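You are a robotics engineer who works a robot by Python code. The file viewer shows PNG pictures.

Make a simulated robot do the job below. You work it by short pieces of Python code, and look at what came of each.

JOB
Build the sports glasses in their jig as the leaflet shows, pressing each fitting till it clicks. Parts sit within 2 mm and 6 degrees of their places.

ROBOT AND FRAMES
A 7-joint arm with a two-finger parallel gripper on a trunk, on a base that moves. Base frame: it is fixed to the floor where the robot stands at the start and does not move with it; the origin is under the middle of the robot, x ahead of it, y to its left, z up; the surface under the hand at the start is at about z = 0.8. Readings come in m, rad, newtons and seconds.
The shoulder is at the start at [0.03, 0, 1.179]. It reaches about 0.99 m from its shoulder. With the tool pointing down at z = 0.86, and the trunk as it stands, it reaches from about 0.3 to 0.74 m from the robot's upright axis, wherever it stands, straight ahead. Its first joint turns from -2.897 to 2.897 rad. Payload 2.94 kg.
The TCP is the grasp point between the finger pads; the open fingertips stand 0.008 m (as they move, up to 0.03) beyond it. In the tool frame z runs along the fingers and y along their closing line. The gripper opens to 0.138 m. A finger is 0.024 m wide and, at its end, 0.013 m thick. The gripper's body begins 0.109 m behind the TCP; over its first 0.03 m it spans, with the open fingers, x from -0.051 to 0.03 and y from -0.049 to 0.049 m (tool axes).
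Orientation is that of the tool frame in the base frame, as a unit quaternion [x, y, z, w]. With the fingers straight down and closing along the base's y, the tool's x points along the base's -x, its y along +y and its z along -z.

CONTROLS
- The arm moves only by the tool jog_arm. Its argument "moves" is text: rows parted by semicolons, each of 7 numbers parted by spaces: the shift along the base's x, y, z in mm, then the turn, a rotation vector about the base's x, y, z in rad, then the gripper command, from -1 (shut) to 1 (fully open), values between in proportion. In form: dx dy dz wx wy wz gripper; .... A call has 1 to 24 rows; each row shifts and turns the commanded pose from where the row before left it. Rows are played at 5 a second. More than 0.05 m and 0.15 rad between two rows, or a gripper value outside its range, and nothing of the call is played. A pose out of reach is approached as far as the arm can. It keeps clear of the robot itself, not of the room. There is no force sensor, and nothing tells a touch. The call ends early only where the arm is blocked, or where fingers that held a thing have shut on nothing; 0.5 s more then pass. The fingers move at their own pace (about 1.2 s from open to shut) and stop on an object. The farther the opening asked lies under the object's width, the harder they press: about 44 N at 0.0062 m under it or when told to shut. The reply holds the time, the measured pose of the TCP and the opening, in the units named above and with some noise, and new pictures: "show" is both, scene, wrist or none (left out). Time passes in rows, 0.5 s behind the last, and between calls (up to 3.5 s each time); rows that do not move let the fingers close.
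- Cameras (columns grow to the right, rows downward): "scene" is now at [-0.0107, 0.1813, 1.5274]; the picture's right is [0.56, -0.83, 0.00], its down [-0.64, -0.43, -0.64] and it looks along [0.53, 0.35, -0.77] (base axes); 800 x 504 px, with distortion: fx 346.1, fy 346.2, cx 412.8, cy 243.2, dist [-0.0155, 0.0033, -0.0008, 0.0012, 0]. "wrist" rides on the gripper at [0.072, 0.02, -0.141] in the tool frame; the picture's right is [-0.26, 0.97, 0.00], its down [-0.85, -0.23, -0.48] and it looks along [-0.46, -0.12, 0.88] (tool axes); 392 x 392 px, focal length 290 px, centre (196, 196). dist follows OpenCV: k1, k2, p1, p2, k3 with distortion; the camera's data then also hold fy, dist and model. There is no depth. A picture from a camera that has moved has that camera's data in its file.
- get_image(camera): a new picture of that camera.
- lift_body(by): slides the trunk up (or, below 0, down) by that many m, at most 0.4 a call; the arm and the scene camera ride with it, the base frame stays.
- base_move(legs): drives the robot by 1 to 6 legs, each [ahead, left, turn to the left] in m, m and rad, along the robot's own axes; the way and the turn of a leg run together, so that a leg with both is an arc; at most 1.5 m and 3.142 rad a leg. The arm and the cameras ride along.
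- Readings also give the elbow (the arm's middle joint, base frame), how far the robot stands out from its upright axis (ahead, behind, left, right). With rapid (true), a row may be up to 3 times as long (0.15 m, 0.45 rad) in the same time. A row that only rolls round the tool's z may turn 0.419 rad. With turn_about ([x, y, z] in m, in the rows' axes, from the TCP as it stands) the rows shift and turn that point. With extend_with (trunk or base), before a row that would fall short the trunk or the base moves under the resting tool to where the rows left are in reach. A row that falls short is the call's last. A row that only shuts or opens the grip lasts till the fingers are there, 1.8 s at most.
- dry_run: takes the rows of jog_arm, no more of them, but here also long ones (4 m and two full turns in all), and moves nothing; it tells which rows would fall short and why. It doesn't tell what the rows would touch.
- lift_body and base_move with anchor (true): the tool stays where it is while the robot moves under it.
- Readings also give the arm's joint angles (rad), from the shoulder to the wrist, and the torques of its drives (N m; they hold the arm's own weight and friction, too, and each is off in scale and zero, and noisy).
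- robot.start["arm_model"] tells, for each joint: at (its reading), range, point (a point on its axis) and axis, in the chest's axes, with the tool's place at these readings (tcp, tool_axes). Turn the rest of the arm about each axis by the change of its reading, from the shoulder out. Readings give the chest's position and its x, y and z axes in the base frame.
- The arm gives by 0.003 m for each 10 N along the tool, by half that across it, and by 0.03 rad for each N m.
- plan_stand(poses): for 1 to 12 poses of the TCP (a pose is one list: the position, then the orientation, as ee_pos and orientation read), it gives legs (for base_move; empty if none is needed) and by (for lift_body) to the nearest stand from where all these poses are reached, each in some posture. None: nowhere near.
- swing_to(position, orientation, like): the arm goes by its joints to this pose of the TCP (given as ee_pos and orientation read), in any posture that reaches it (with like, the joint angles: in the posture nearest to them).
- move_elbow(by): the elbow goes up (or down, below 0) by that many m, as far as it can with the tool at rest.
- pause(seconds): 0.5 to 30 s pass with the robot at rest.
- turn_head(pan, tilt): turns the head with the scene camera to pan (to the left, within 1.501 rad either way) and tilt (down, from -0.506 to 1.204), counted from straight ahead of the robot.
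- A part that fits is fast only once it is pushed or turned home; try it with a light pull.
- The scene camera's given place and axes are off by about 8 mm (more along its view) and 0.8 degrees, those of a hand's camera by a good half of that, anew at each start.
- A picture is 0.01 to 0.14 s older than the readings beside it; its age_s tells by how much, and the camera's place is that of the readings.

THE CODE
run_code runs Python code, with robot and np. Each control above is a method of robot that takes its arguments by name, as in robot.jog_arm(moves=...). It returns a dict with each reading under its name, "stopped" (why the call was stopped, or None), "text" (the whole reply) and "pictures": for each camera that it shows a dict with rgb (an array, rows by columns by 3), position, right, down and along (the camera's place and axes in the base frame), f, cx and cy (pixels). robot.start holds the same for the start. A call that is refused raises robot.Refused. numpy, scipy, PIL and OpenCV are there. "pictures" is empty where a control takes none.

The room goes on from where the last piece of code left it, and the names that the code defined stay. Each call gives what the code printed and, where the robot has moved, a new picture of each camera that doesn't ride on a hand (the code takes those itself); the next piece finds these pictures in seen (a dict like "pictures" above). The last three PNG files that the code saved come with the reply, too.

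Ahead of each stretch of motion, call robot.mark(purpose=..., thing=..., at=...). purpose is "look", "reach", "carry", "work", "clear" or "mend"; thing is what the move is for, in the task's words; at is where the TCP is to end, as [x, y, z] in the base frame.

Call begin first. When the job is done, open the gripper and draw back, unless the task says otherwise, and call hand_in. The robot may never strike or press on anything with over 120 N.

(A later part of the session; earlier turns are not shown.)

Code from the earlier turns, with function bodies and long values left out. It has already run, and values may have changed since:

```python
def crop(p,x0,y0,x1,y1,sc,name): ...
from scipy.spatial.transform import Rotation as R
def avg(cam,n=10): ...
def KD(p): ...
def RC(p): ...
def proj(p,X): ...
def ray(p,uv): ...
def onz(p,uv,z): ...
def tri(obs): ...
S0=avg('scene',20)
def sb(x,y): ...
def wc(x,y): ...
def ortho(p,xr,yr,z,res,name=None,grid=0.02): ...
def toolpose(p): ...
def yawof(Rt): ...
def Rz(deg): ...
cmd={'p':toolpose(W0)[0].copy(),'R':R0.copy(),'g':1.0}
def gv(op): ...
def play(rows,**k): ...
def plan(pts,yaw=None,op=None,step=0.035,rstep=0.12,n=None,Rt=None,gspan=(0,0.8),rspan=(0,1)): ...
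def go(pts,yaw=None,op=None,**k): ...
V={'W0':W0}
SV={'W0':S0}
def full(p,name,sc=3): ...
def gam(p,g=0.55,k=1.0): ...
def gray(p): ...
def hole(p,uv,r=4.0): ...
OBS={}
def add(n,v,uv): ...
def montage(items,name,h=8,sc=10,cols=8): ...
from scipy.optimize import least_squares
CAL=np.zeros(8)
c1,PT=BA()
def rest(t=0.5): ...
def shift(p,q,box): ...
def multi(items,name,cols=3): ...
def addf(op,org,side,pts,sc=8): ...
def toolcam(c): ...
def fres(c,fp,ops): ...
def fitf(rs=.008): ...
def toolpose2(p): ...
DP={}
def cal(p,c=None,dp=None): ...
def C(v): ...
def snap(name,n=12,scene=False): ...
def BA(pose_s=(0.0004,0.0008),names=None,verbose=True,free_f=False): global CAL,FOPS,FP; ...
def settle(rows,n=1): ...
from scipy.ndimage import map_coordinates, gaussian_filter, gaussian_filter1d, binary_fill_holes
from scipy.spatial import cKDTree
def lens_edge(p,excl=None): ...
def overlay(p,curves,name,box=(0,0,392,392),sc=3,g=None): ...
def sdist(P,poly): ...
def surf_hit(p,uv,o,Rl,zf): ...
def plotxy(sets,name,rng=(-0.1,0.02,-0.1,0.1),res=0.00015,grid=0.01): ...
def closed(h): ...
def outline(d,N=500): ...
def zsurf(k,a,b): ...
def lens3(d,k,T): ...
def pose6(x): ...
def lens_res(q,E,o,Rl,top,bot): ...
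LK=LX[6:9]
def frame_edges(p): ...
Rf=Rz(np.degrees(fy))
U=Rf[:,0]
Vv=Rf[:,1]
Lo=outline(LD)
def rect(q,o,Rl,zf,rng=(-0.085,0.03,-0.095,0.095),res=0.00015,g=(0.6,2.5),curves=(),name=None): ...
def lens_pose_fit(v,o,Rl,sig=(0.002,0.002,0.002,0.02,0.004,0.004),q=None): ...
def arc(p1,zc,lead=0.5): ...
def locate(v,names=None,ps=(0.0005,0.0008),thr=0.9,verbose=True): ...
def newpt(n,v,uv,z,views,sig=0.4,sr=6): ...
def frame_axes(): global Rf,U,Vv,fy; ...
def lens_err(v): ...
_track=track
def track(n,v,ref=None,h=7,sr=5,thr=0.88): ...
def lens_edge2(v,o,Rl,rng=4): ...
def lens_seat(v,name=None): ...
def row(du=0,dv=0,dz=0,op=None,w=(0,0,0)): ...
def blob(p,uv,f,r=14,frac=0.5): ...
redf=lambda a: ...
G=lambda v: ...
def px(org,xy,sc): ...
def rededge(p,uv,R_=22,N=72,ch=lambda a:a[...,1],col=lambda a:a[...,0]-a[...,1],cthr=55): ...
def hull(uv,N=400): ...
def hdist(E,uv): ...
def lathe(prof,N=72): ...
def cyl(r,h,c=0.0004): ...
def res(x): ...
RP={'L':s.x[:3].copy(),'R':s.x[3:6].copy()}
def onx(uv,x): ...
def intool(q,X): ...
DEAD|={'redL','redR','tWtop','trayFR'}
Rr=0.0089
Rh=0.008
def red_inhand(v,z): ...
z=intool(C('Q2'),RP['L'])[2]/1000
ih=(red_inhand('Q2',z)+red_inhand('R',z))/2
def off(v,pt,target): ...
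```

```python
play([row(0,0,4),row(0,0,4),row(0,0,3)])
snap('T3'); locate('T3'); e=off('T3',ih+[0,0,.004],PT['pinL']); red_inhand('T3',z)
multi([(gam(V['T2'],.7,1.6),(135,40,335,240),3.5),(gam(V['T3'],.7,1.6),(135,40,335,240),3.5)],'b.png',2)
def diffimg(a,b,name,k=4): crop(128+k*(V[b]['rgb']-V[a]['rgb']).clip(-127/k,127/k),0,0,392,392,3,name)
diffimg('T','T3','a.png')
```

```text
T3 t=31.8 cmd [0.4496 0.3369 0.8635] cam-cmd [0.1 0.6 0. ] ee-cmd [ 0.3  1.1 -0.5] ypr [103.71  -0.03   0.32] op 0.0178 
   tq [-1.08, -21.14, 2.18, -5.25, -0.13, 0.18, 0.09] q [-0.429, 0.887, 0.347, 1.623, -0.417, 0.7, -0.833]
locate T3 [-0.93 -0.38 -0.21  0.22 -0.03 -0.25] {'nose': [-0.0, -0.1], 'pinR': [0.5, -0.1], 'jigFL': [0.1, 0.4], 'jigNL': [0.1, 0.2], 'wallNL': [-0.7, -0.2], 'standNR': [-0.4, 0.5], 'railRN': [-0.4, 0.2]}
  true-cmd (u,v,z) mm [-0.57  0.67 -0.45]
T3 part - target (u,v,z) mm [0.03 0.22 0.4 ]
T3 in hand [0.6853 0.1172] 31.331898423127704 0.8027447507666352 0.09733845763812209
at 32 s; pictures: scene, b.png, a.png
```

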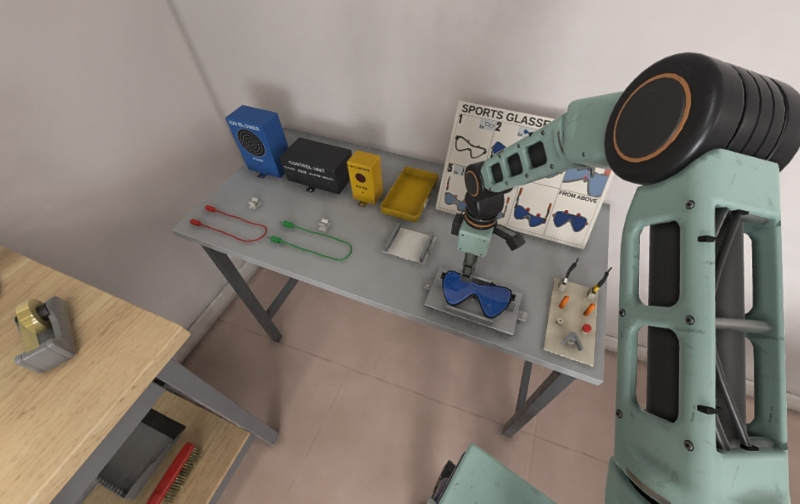

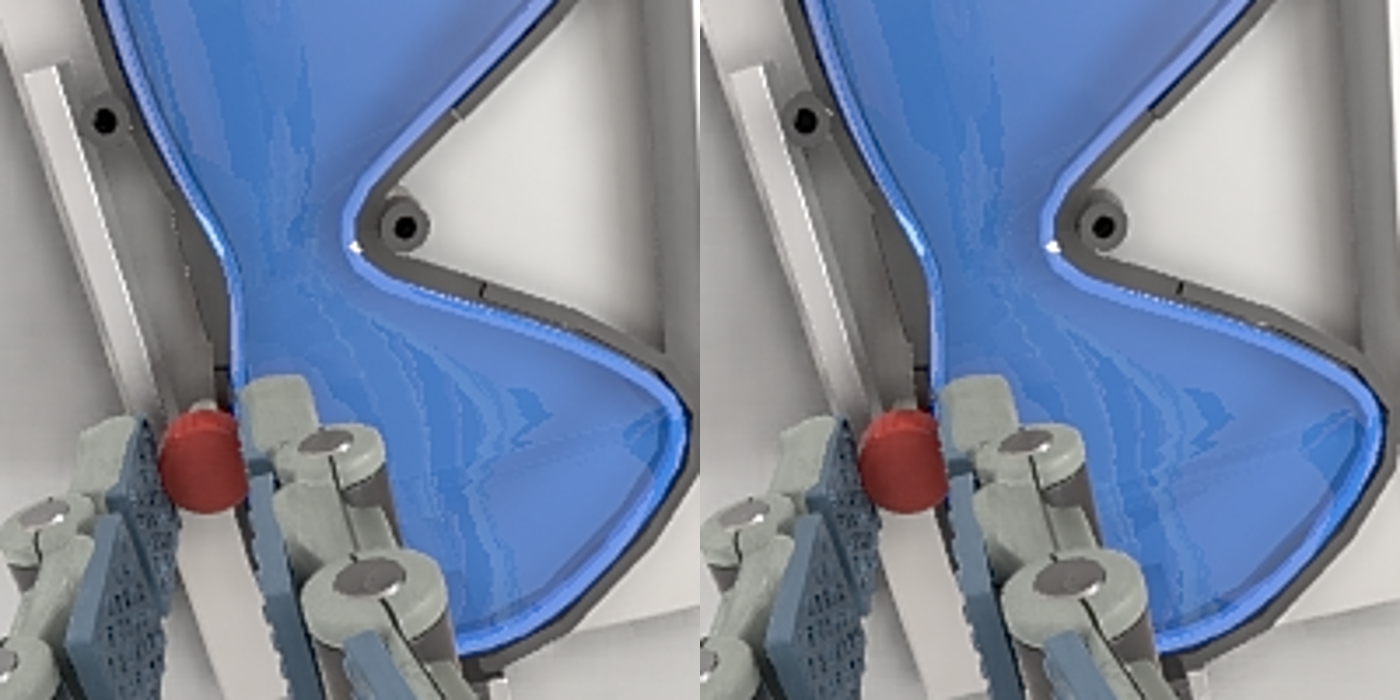

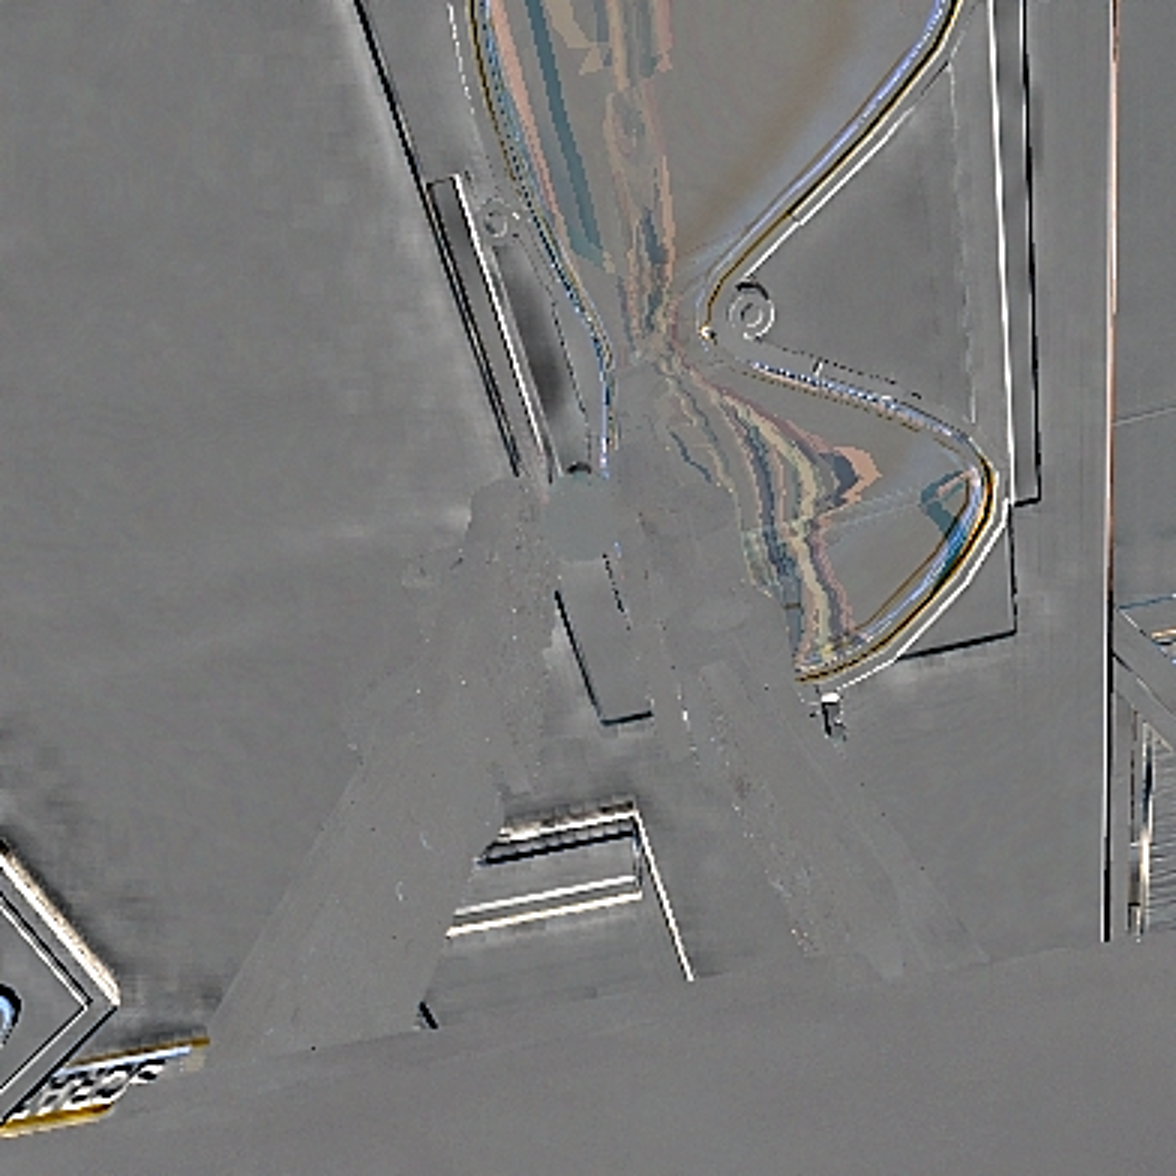

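```python
def eshift(a,b,uv,h=7):
    ga=gaussian_filter(gray(V[a]),.7); gb=gaussian_filter(gray(V[b]),.7); yy,xx=np.mgrid[-h:h+1,-h:h+1]; o=np.c_[xx.ravel(),yy.ravel()]+np.array(uv,float); w=np.exp(-(xx**2+yy**2).ravel()/(2*(h*.6)**2))
    T=map_coordinates(ga,[o[:,1],o[:,0]],order=3)
    s=least_squares(lambda x:w*(x[2]*map_coordinates(gb,[o[:,1]+x[1],o[:,0]+x[0]],order=3)+x[3]-T),[0.01,0.01,1,0]); return s.x[:2]
for a,b in [('S','T'),('T','T2'),('T2','T3'),('T','T3')]:
    print(a,b)
    for n,uv,h in [('pinR',OBS['pinR'][a],5),('nose',OBS['nose'][a],5),('wallend',(198,145 if a!='S' else 142),3),('notchwall',(272,122),4),('jigFL',OBS['jigFL'][a],7),('jigNL',OBS['jigNL'][a],7),('wallNL',OBS['wallNL'][a],6),('wallFR',proj(C(a),PT['wallFR'])[0],6),('standNR',proj(C(a),PT['standNR'])[0],7)]:
        print('   ',n,eshift(a,b,uv,h).round(2))
multi([(gam(V[v],.6,2.2),(170,125,215,170),10) for v in ['S','T','T2','T3']]+[(gam(V[v],.6,2.2),(135,50,180,95),10) for v in ['T2','T3']],'a.png',3)
```

```text
S T
    pinR [-1.31  0.68]
    nose [1.34 1.72]
    wallend [-0.84 -1.86]
    notchwall [1.83 2.24]
    jigFL [0.49 4.4 ]
    jigNL [2.98 4.  ]
    wallNL [3.96 3.61]
    wallFR [-1.94  0.23]
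    standNR [0.25 4.13]
T T2
    pinR [-0.46 -0.13]
    nose [ 0.04 -0.13]
    wallend [-0.09  0.18]
    notchwall [ 0.09 -0.13]
    jigFL [-0.41  0.28]
    jigNL [0.16 0.04]
    wallNL [0.15 0.15]
    wallFR [-0.41  0.01]
    standNR [-0.25  0.77]
T2 T3
    pinR [0.12 0.01]
    nose [-0.44 -0.2 ]
    wallend [-0.09 -0.05]
    notchwall [-0.63 -0.2 ]
    jigFL [ 0.17 -2.18]
    jigNL [-0.61 -1.61]
    wallNL [-0.99 -1.48]
    wallFR [ 1.7  -0.07]
    standNR [ 0.58 -2.24]
T T3
    pinR [-0.34 -0.12]
    nose [-0.4  -0.34]
    wallend [-0.18  0.12]
    notchwall [-0.55 -0.34]
    jigFL [-0.23 -1.94]
    jigNL [-0.44 -1.57]
    wallNL [-0.85 -1.32]
    wallFR [ 1.19 -0.03]
    standNR [ 0.35 -1.51]
at 32 s; pictures: a.png
```

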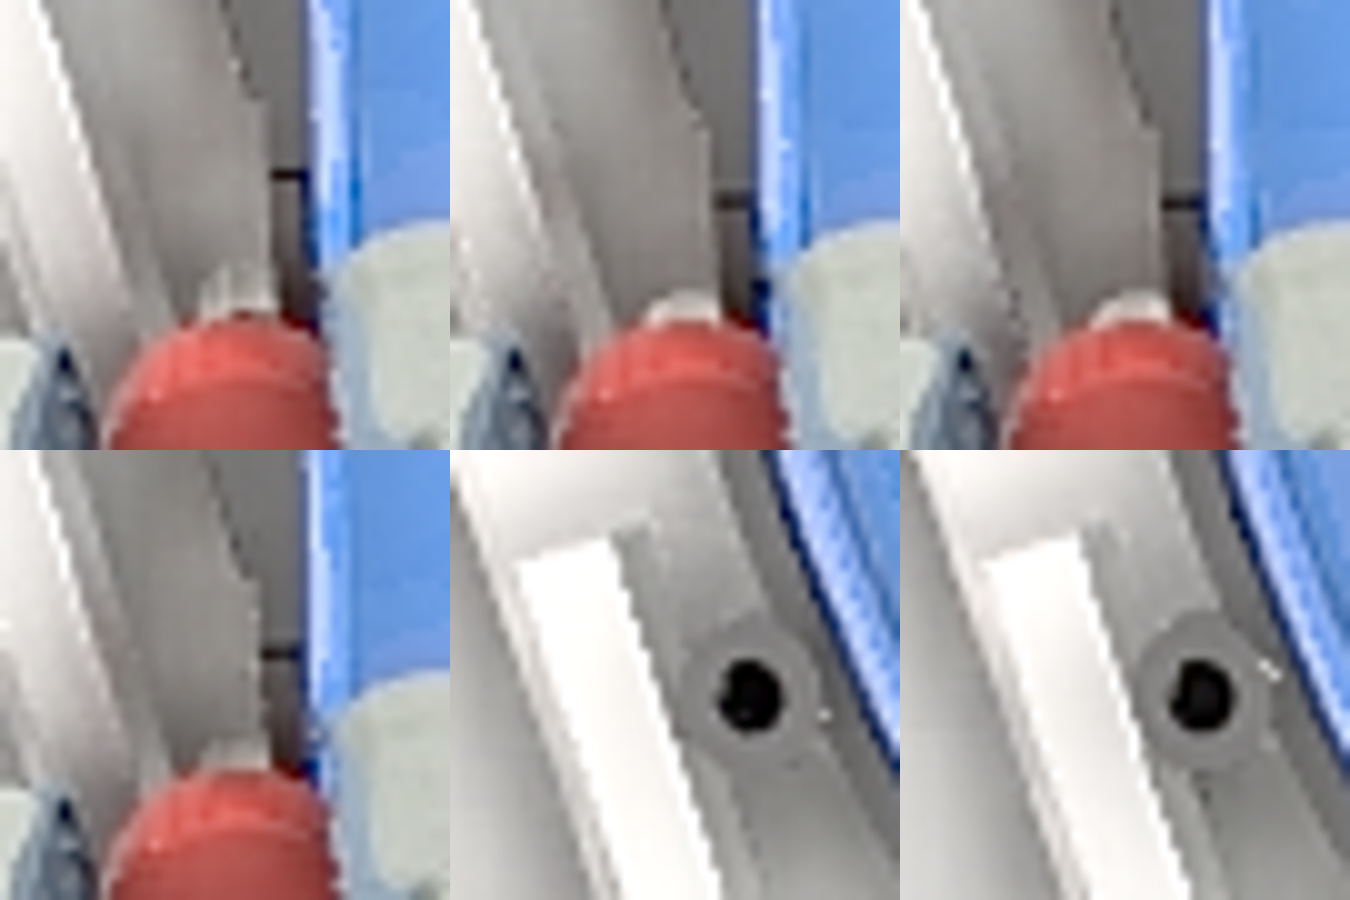

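```python
FR=['nose','pinL','pinR','sockL','sockR']
for n in FR: OBS[n].pop('T3',None)
DEAD.add('pinL')
robot.mark(purpose='clear',thing='red pin',at=(cmd['p']+[0,0,.02]).tolist())
play([row(0,0,-2),row(0,0,-1.8),row(op=0.026),row(0,0,8),row(0,0,14)])
snap('U0'); locate('U0')
gp=RP['R']+U*0.0008-Vv*0.0006; gp[2]=0.8452
robot.mark(purpose='reach',thing='second red pin',at=gp.tolist())
play(settle(plan(arc(gp,0.903),step=0.038)))
snap('U',scene=True); q=locate('U',thr=.85); print(intool(q,RP['R']))
overlay(V['U'],[(hull(proj(q,RP[k]+cyl(Rr,Rh))),'yellow','l') for k in RP],'a.png')
full(V['U0'],'b.png')
```

```text
U0 t=33.4 cmd [0.4496 0.3369 0.8817] cam-cmd [-0.5  0.8  0.3] ee-cmd [-0.1  0.7 -0.3] ypr [103.56   0.26   0.06] op 0.0178 
   tq [-0.54, -20.94, 3.42, -5.86, 0.09, 0.05, -0.02] q [-0.417, 0.857, 0.363, 1.618, -0.401, 0.745, -0.845]
locate U0 [-0.05 -0.02 -0.02 -0.01  0.01  0.02] {'railRN': [0.2, -0.1]}
  true-cmd (u,v,z) mm [-0.15  0.81 -0.03]
U t=36.5 cmd [0.4876 0.0552 0.8452] cam-cmd [ 0.  -1.3 15. ] ee-cmd [-0.7  0.2 15.6] ypr [103.72  -0.35  -0.13] op 0.0178 
   tq [-0.37, -4.34, 0.13, -0.28, -0.17, -1.28, 0.0] q [0.14, 0.766, 0.326, 1.915, -0.463, 0.532, -1.307]
locate U [-0.36  0.84  0.11  0.14  0.22 -1.06] {'jigFR': [-0.1, 0.7], 'tabRF': [-0.6, -0.2], 'trayNR': [-0.0, -0.2], 'table': [0.4, 0.8], 'trayFR': [0.2, -0.2]}
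  true-cmd (u,v,z) mm [-0.62  0.43 15.38]
[-0.3282  0.4244 46.5462]
at 37 s; pictures: scene, a.png, b.png
```

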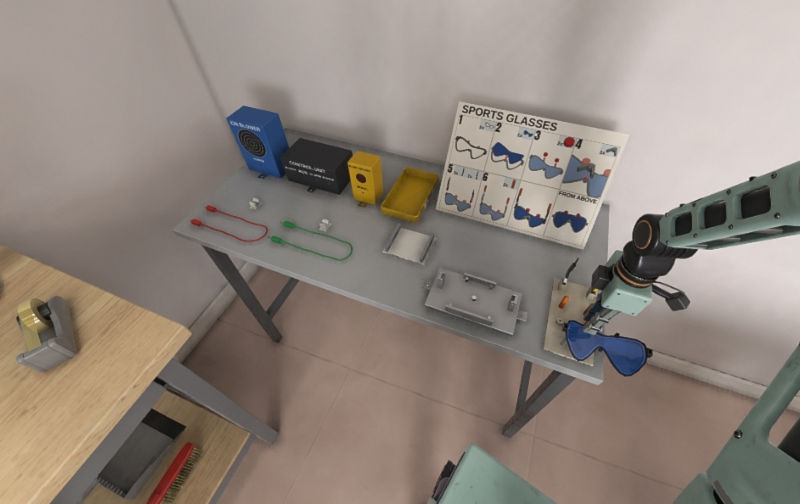

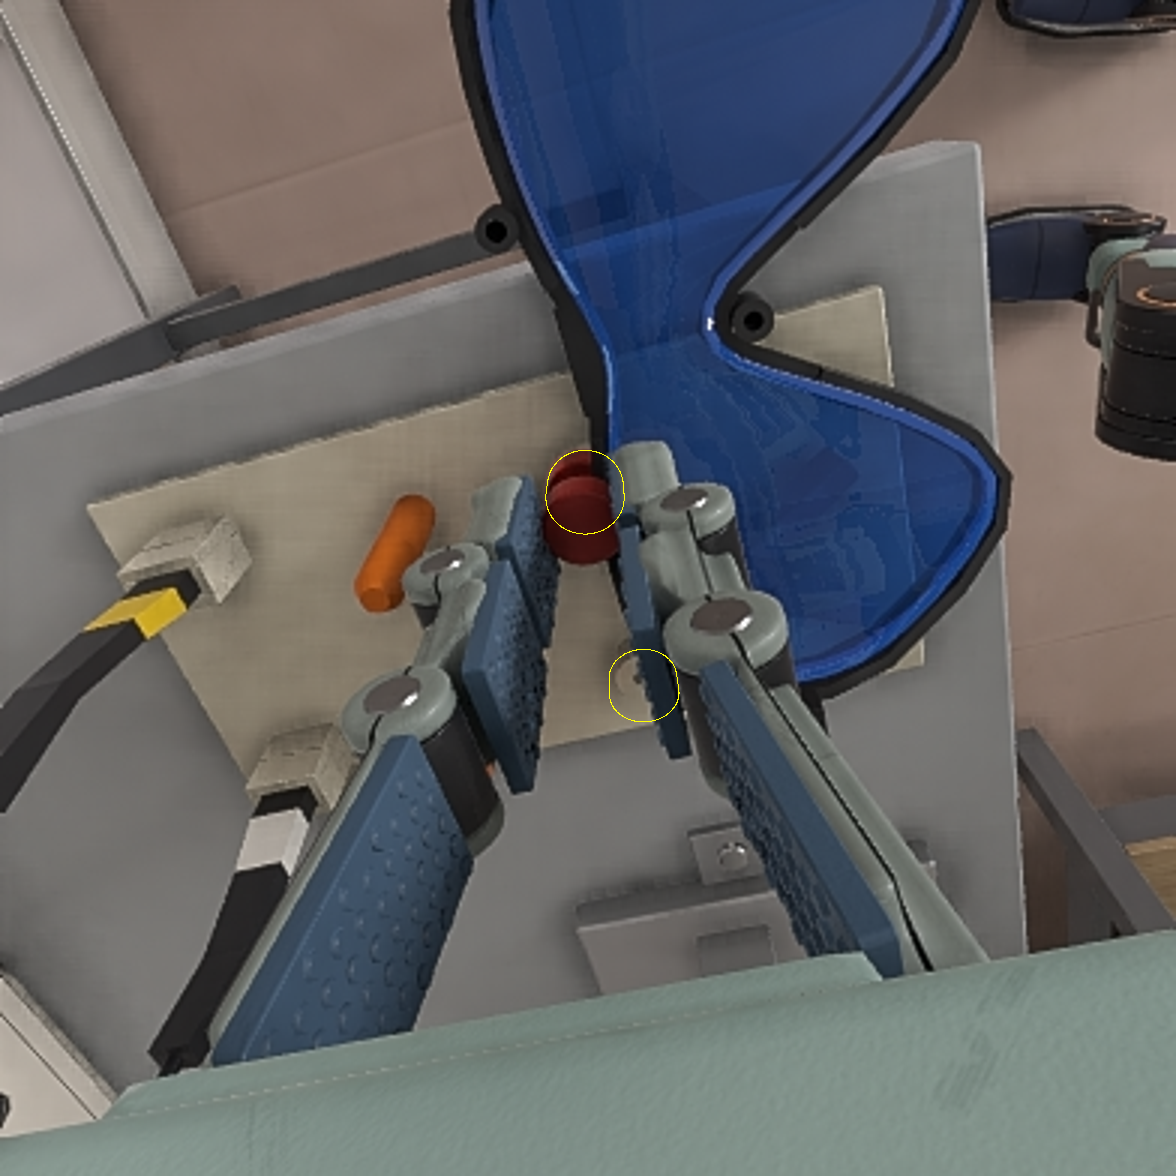

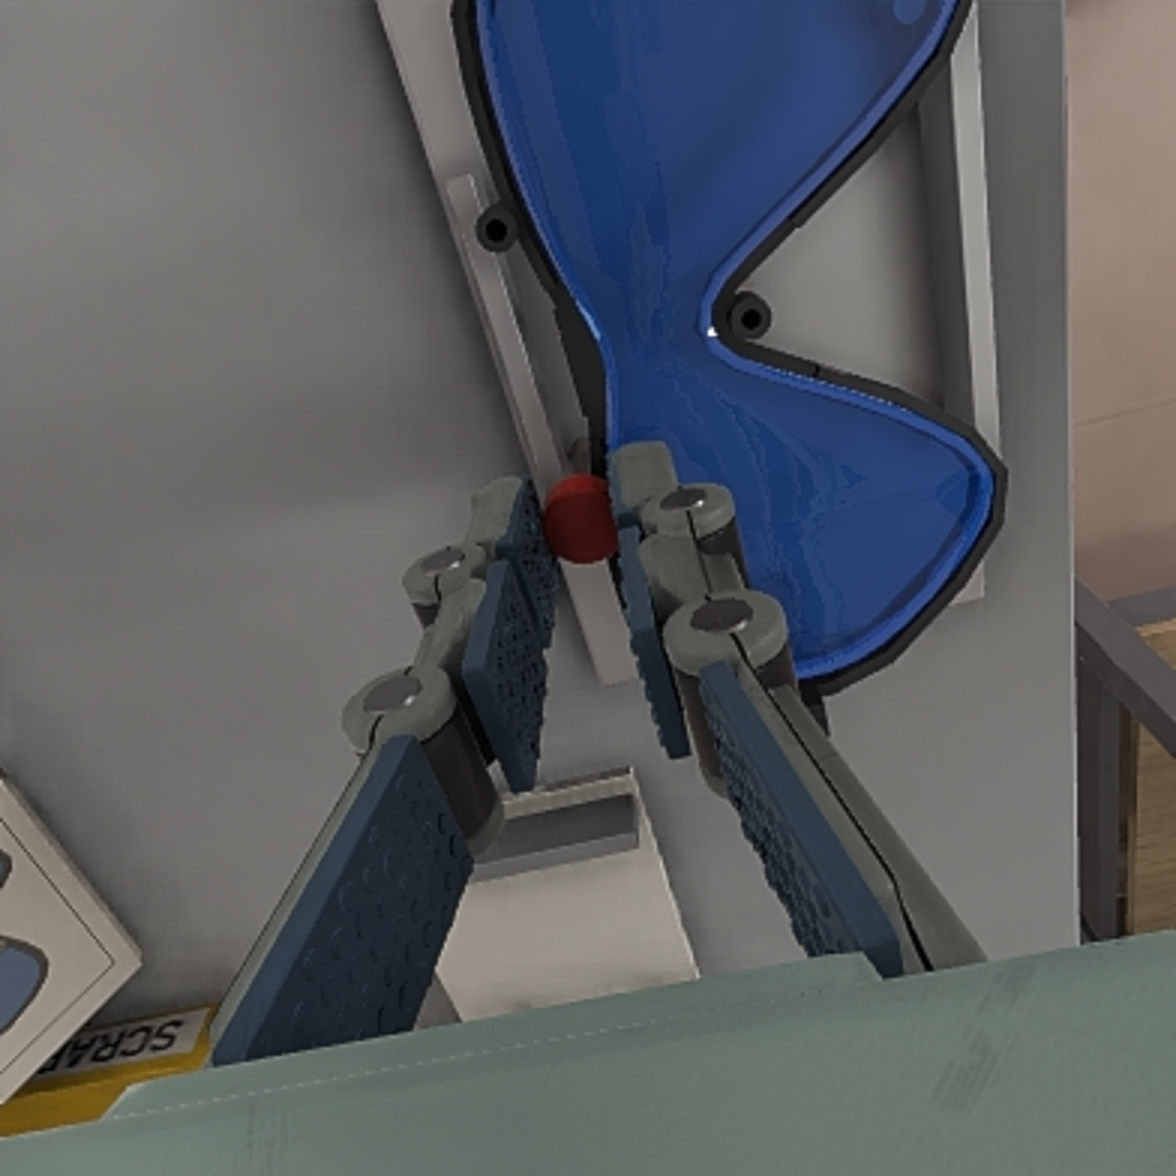

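```python
def row(du=0,dv=0,dz=0,op=None,w=(0,0,0)):
    d=Rf@np.array([du,dv,dz],float); return [d[0],d[1],d[2],*w,None if op is None else gv(op)]
_play=play
def play(rows,**k):
    g=cmd['g']; out=[]
    for r in rows:
        g=g if r[6] is None else r[6]; out.append(list(r[:6])+[g])
    return _play(out,**k)
PT0={k:v.copy() for k,v in PT.items()}
hp=np.array([0.4496,0.3369,0.880])
robot.mark(purpose='mend',thing='frame back into its jig',at=[hp[0],hp[1],0.861])
play(settle(plan(arc(hp,0.912),step=0.028)))
snap('V',scene=True)
STAT=lambda:[n for n in PT if n in OBS and n not in DEAD and n not in FR]
locate('V',STAT(),thr=.85)
full(V['V'],'a.png'); multi([(S0,(530,245,620,375),7),(SV['V'],(530,245,620,375),7)],'b.png',2); crop(SV['U'],415,260,535,340,10,'c.png')
```

```text
V t=40.6 cmd [0.4496 0.3369 0.88  ] cam-cmd [ 0.1 -1.8  1.3] ee-cmd [-0.8  1.3  0.4] ypr [103.54  -0.11   0.14] op 0.0178 
   tq [-0.92, -20.3, 2.64, -5.31, -0.09, -0.08, 0.1] q [-0.412, 0.855, 0.372, 1.628, -0.419, 0.735, -0.829]
locate V [-0.84  0.1   0.08  0.04  0.09  0.09] {'jigFL': [0.2, 0.0], 'standNR': [0.1, 0.3], 'railRN': [0.2, 0.1]}
  true-cmd (u,v,z) mm [-1.19  0.11  0.93]
at 41 s; pictures: scene, a.png, b.png, c.png
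```

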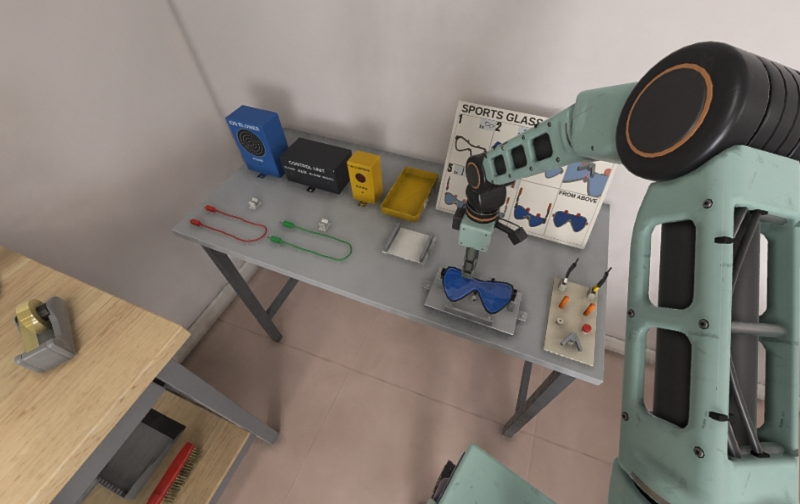

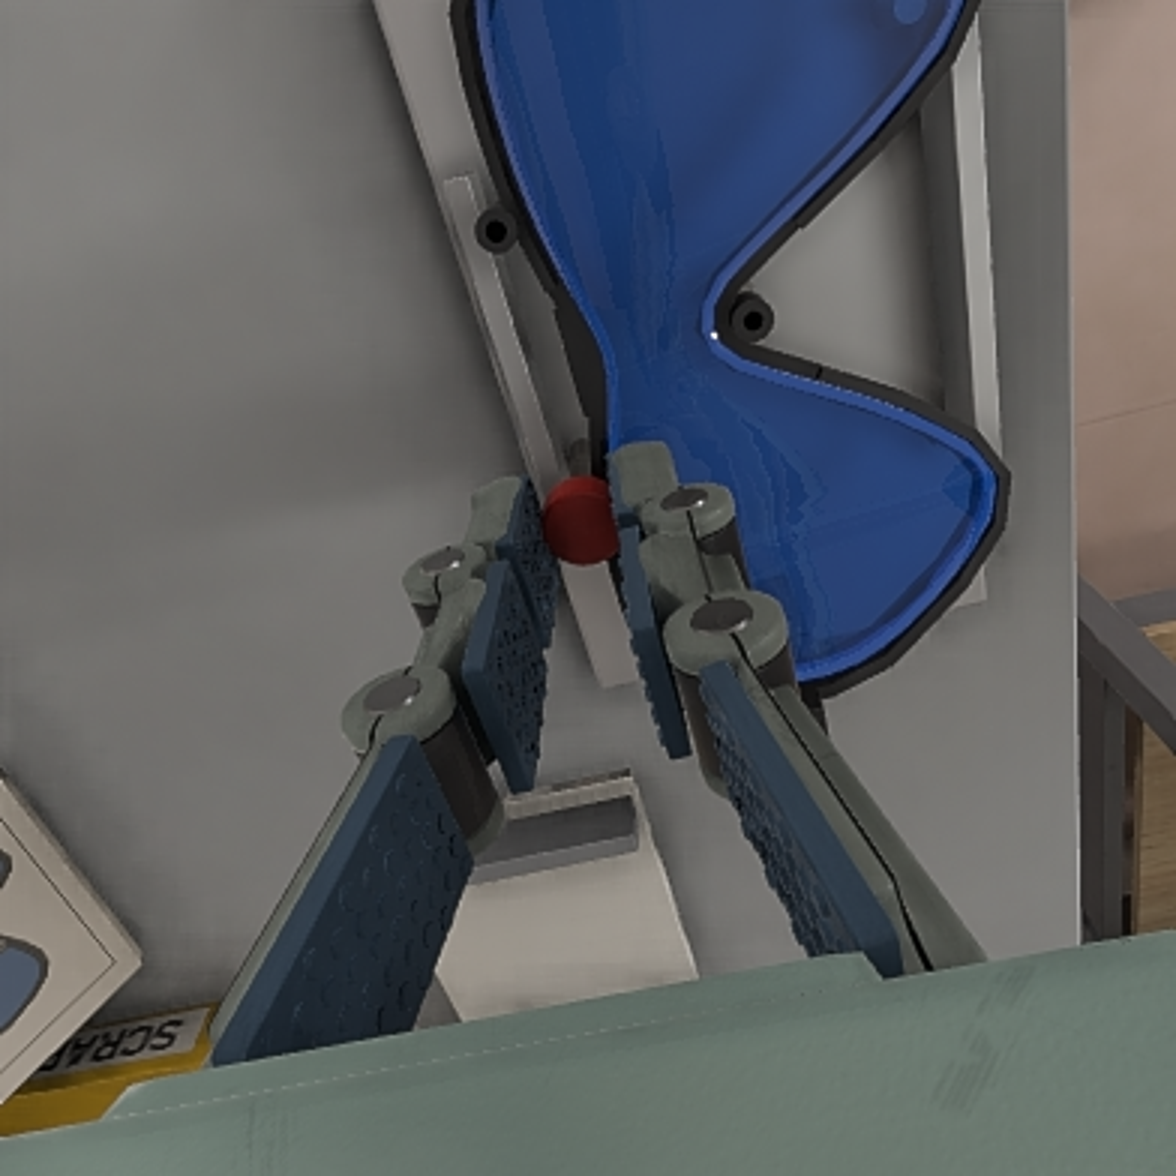

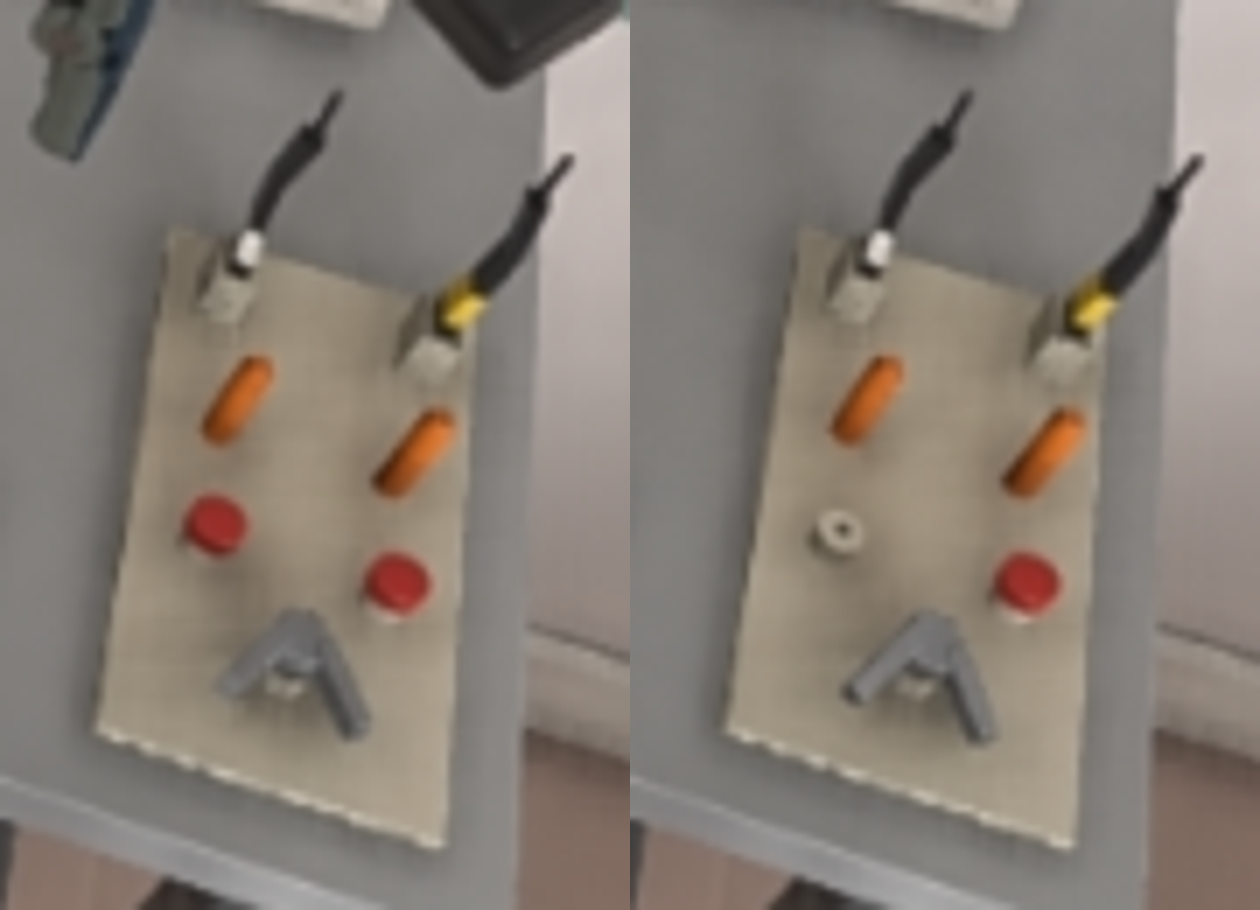

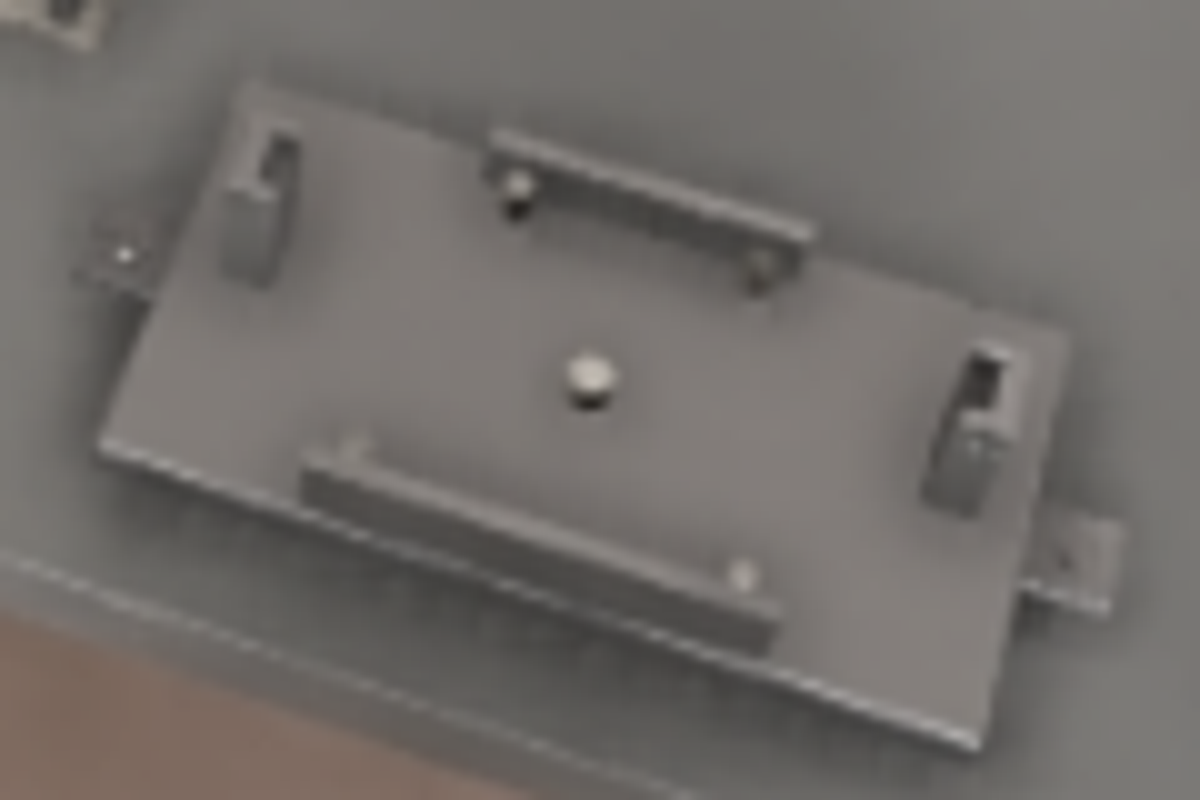

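```python
of=PT['nose']+Rf@[.0306,0,-.002]
zf=lambda a,b:zsurf(LK,np.clip(a,-.08,.02),np.clip(b,-.082,.082))
def outer_pts(v,o=None,Rl=None):
    o=of if o is None else o; Rl=Rf if Rl is None else Rl
    E=frame_edges(V[v]); X=surf_hit(C(v),E,o,Rl,zf); d=sdist(X[:,:2],Lo); dd=cKDTree(Lo).query(X[:,:2])[0]
    k=(d>0.001)&(dd<0.0055); return E[k],X[k]
ET,XT=outer_pts('T')
qT=C('T'); qV=C('V')
# nominal carry of the frame from T to V
Rn=qV['Rt']@qT['Rt'].T; on=qV['t']+Rn@(of-qT['t']); Rln=Rn@Rf
EV,XV=outer_pts('V',on,Rln)
hl={n:(onz(qT,hole(V['T'],proj(qT,PT[n])[0],5)[0],PT[n][2])-of)@Rf for n in ['nose','pinR']}
hv={n:hole(V['V'],proj(qV,on+Rln@hl[n])[0],5)[0] for n in hl}
ihT=red_inhand('T',z); ihV=red_inhand('V',z)
hl['red']=(qT['t']+qT['Rt']@ihT-of)@Rf; hv['red']=proj(toolcam(CAL),ihV)[0]
def linedist(P,Q):
    d,i=cKDTree(Q).query(P,k=4); N=Q[i]; c=N.mean(1); u,s_,vt=np.linalg.svd(N-c[:,None]); n=vt[:,1]
    return abs(((P-c)*n).sum(1))*(d[:,0]<2.5)
def res(x):
    o=on+Rln@x[:3]; Rl=Rln@R.from_euler('ZYX',x[3:]).as_matrix()
    return np.r_[linedist(proj(qV,o+XT@Rl.T),EV)/.6,np.concatenate([(proj(qV,o+Rl@hl[n])[0]-hv[n])/.12 for n in hl]),x/np.array([.002]*3+[.03]*3)]
s=least_squares(res,np.zeros(6),loss='soft_l1',x_scale=1e-3); x=s.x
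print(len(ET),len(EV),x[:3]*1000,np.degrees(x[3:]),np.median(s.fun[:-12]),s.fun[-12:-6])
o=on+Rln@x[:3]; Rl=Rln@R.from_euler('ZYX',x[3:]).as_matrix()
FL={n:(PT0[n]-of)@Rf for n in FR}
for n in FR: print(n,((o+Rl@FL[n]-PT0[n])@Rf*1000).round(2), ((hl[n]-FL[n])*1000).round(2) if n in hl else '')
print(R.from_matrix(Rf.T@Rl).as_euler('ZYX',degrees=True))
FH={n:(o+Rl@FL[n]-qV['t'])@qV['Rt'] for n in FR}
for n,uv,h in [('wallFR',OBS['wallFR'].get('R',proj(C('R'),PT['wallFR'])[0])+[3,1],5),('jigFL',OBS['jigFL']['R'],7),('stand',OBS['standNR']['R'],7)]: print(n,eshift('R','V',uv,h))
print((C('V')['t']-C('R')['t'])@Rf*1000, proj(C('V'),PT['wallFR'])-proj(C('R'),PT['wallFR']))
```

```text
T in hand [0.6843 0.1027] 31.331898423127704 0.7215635202895025 0.10548554154336433
V in hand [-0.5172  0.2064] 31.331898423127704 0.5987376577790353 -0.055127516752213265
265 309 [0.1094 0.9204 0.7185] [ 0.1676 -0.014  -0.793 ] 0.2911899297995579 [-0.1475 -0.278   1.7565 -0.3177 -2.0537  0.6238]
nose [-0.57  0.32 20.41] [ 0.   -0.08  0.  ]
pinL [-0.56  0.37 19.94] 
pinR [-0.57  0.37 20.8 ] [0.03 0.01 0.  ]
sockL [-0.52  0.71 19.22] 
sockR [-0.56  0.72 21.57] 
[-0.0153  0.0515 -0.8309]
wallFR [0.2814 0.8363]
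jigFL [0.2753 1.0005]
stand [0.1364 0.8362]
[-0.6113 -0.4868 -0.694 ] [[-1.0164  1.3642]]
at 41 s; pictures: none, as the robot has not moved
```

```python
def relocate(v,ref,pts,ps=(0.0006,0.001)):
    qr=C(ref); ob=[]
    for uv,zz in pts:
        OBS['_t']={ref:np.array(uv,float)}; PT['_t']=onz(qr,uv,zz); t=_track('_t',v,ref,6,4,.8)
        if t: ob.append((PT['_t'],t[0]))
    OBS.pop('_t'); PT.pop('_t')
    X=np.array([o[0] for o in ob]); uv=np.array([o[1] for o in ob])
    s=least_squares(lambda d:np.r_[((proj(cal(V[v],None,d),X)-uv)/.3).ravel(),d/np.array([ps[0]]*3+[ps[1]]*3)],np.zeros(6),loss='soft_l1',x_scale=1e-3)
    DP[v]=s.x; print('reloc',v,len(ob),(s.x*1000).round(2),(proj(C(v),X)-uv).round(1).tolist(),'true-cmd',((C(v)['t']-V[v]['cmd'])@Rf*1000).round(2)); return C(v)
SP=[(wc(442,178),.8246),(wc(468,173),.8246),(wc(600,685),.805),(wc(986,596),.805),(wc(631,768),.797),(wc(637,846),.815),(wc(141,955),.797),(wc(636,795),.80)]
q=relocate('V','R',SP)
def frame_err(q):
    for n in FR: print('  ',n,((q['t']+q['Rt']@FH[n]-PT0[n])@Rf*1000).round(2))
frame_err(q)
multi([(gam(V[v],.7,1.6),(135,45,175,85),10) for v in ['R','V']],'a.png',2)
```

```text
reloc V 8 [-0.32  0.09  0.33  0.14  0.02  1.68] [[0.0, 0.1], [-0.2, -0.1], [-0.1, -0.1], [-0.1, -0.1], [0.1, -0.0], [0.4, 0.1], [-0.0, -0.0], [0.1, 0.3]] true-cmd [-0.69 -0.02  1.18]
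   nose [-0.01  0.12 20.65]
   pinL [-0.05  0.24 20.19]
   pinR [ 0.03  0.24 21.05]
   sockL [-0.1   0.53 19.47]
   sockR [ 0.12  0.54 21.81]
at 41 s; pictures: a.png
```

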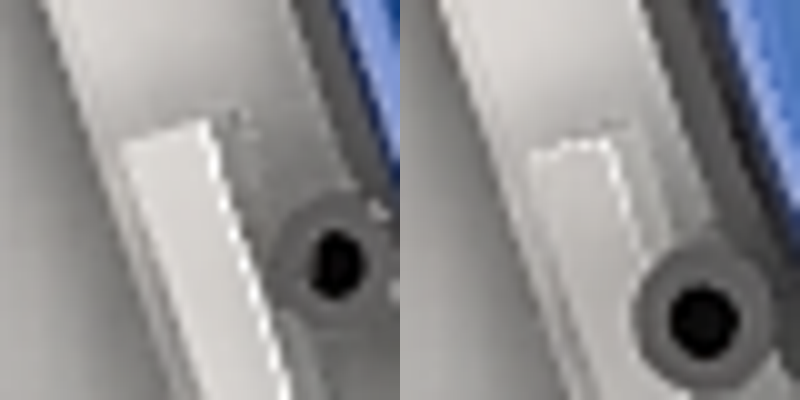

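```python
w=U*0.0140/3
play([row(0,-.22,-4,w=w),row(0,-.22,-4,w=w),row(0,-.2,-3,w=w)])
snap('V2'); q=relocate('V2','R',SP); frame_err(q)
print([eshift('V','V2',hv[n],5) for n in hv])
```

```text
V2 t=41.5 cmd [0.4497 0.3363 0.869 ] cam-cmd [-0.4 -2.   0.7] ee-cmd [-0.7 -0.6 -0.1] ypr [103.58   0.23   0.59] op 0.0178 
   tq [-1.33, -21.09, 2.93, -4.58, 0.02, -0.02, 0.07] q [-0.407, 0.878, 0.368, 1.628, -0.421, 0.71, -0.833]
reloc V2 8 [ 0.06  0.44 -0.31 -0.35  0.55  0.21] [[-0.1, -0.1], [-0.0, 0.2], [0.1, -0.2], [0.2, 0.0], [-0.2, 0.0], [0.1, -0.1], [0.2, -0.2], [-0.1, 0.3]] true-cmd [-0.71 -0.72 -0.03]
   nose [-0.22 -0.87  8.39]
   pinL [-0.22 -0.81  7.99]
   pinR [-0.18 -0.82  8.34]
   sockL [-0.14 -0.7   7.86]
   sockR [-0.02 -0.7   8.81]
[array([0.1195, 0.1359]), array([0.5014, 0.0209]), array([0.0831, 0.1196])]
at 42 s; pictures: scene
```

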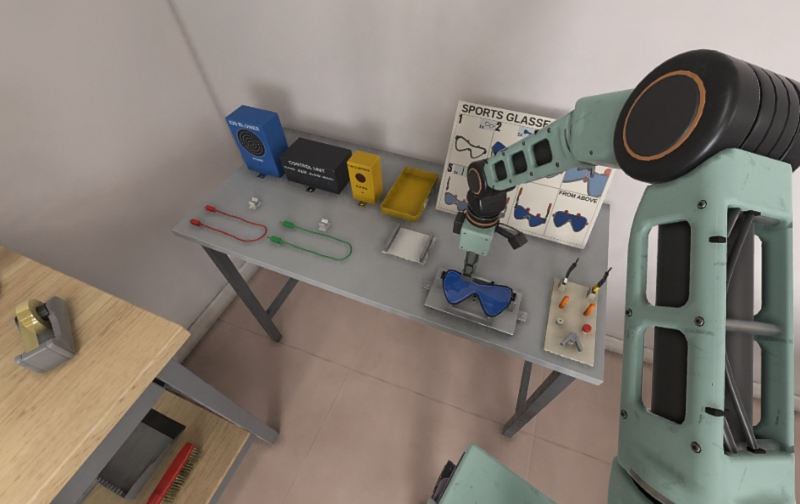

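```python
play([row(0.15,.55,-1),row(0,0,-3),row(0,0,-3),row(0,0,-2)])
snap('V3'); q=relocate('V3','R',SP); frame_err(q)
for n in ['nose','pinR']:
    uv=hole(V['V3'],hv[n],5)[0]; print(n,uv-hv[n],(onz(q,uv,PT0[n][2])-PT0[n])@Rf*1000)
diffimg('T','V3','a.png',2); full(V['V3'],'b.png')
```

```text
V3 t=42.5 cmd [0.4498 0.3368 0.86  ] cam-cmd [-0.  -1.3  1.7] ee-cmd [0.7 0.3 1.6] ypr [103.62   0.17   0.53] op 0.0178 
   tq [-0.61, -19.43, 2.75, -4.9, 0.03, -0.13, -0.06] q [-0.414, 0.897, 0.361, 1.62, -0.428, 0.7, -0.829]
reloc V3 8 [-0.41  0.22 -0.5  -0.35  0.55  0.31] [[-0.3, -0.1], [0.4, 0.2], [-0.3, -0.0], [0.2, -0.1], [-0.4, 0.1], [0.1, -0.2], [0.2, -0.2], [0.1, 0.3]] true-cmd [-0.14 -0.3   1.14]
   nose [0.55 0.03 0.56]
   pinL [0.53 0.12 0.16]
   pinR [0.62 0.12 0.58]
   sockL [ 0.55  0.23 -0.06]
   sockR [0.8  0.24 1.09]
nose [ 0.0087 -0.0001] [0.471  0.1081 0.    ]
pinR [ 0.1732 -0.0381] [0.7341 0.1761 0.    ]
at 43 s; pictures: scene, a.png, b.png
```

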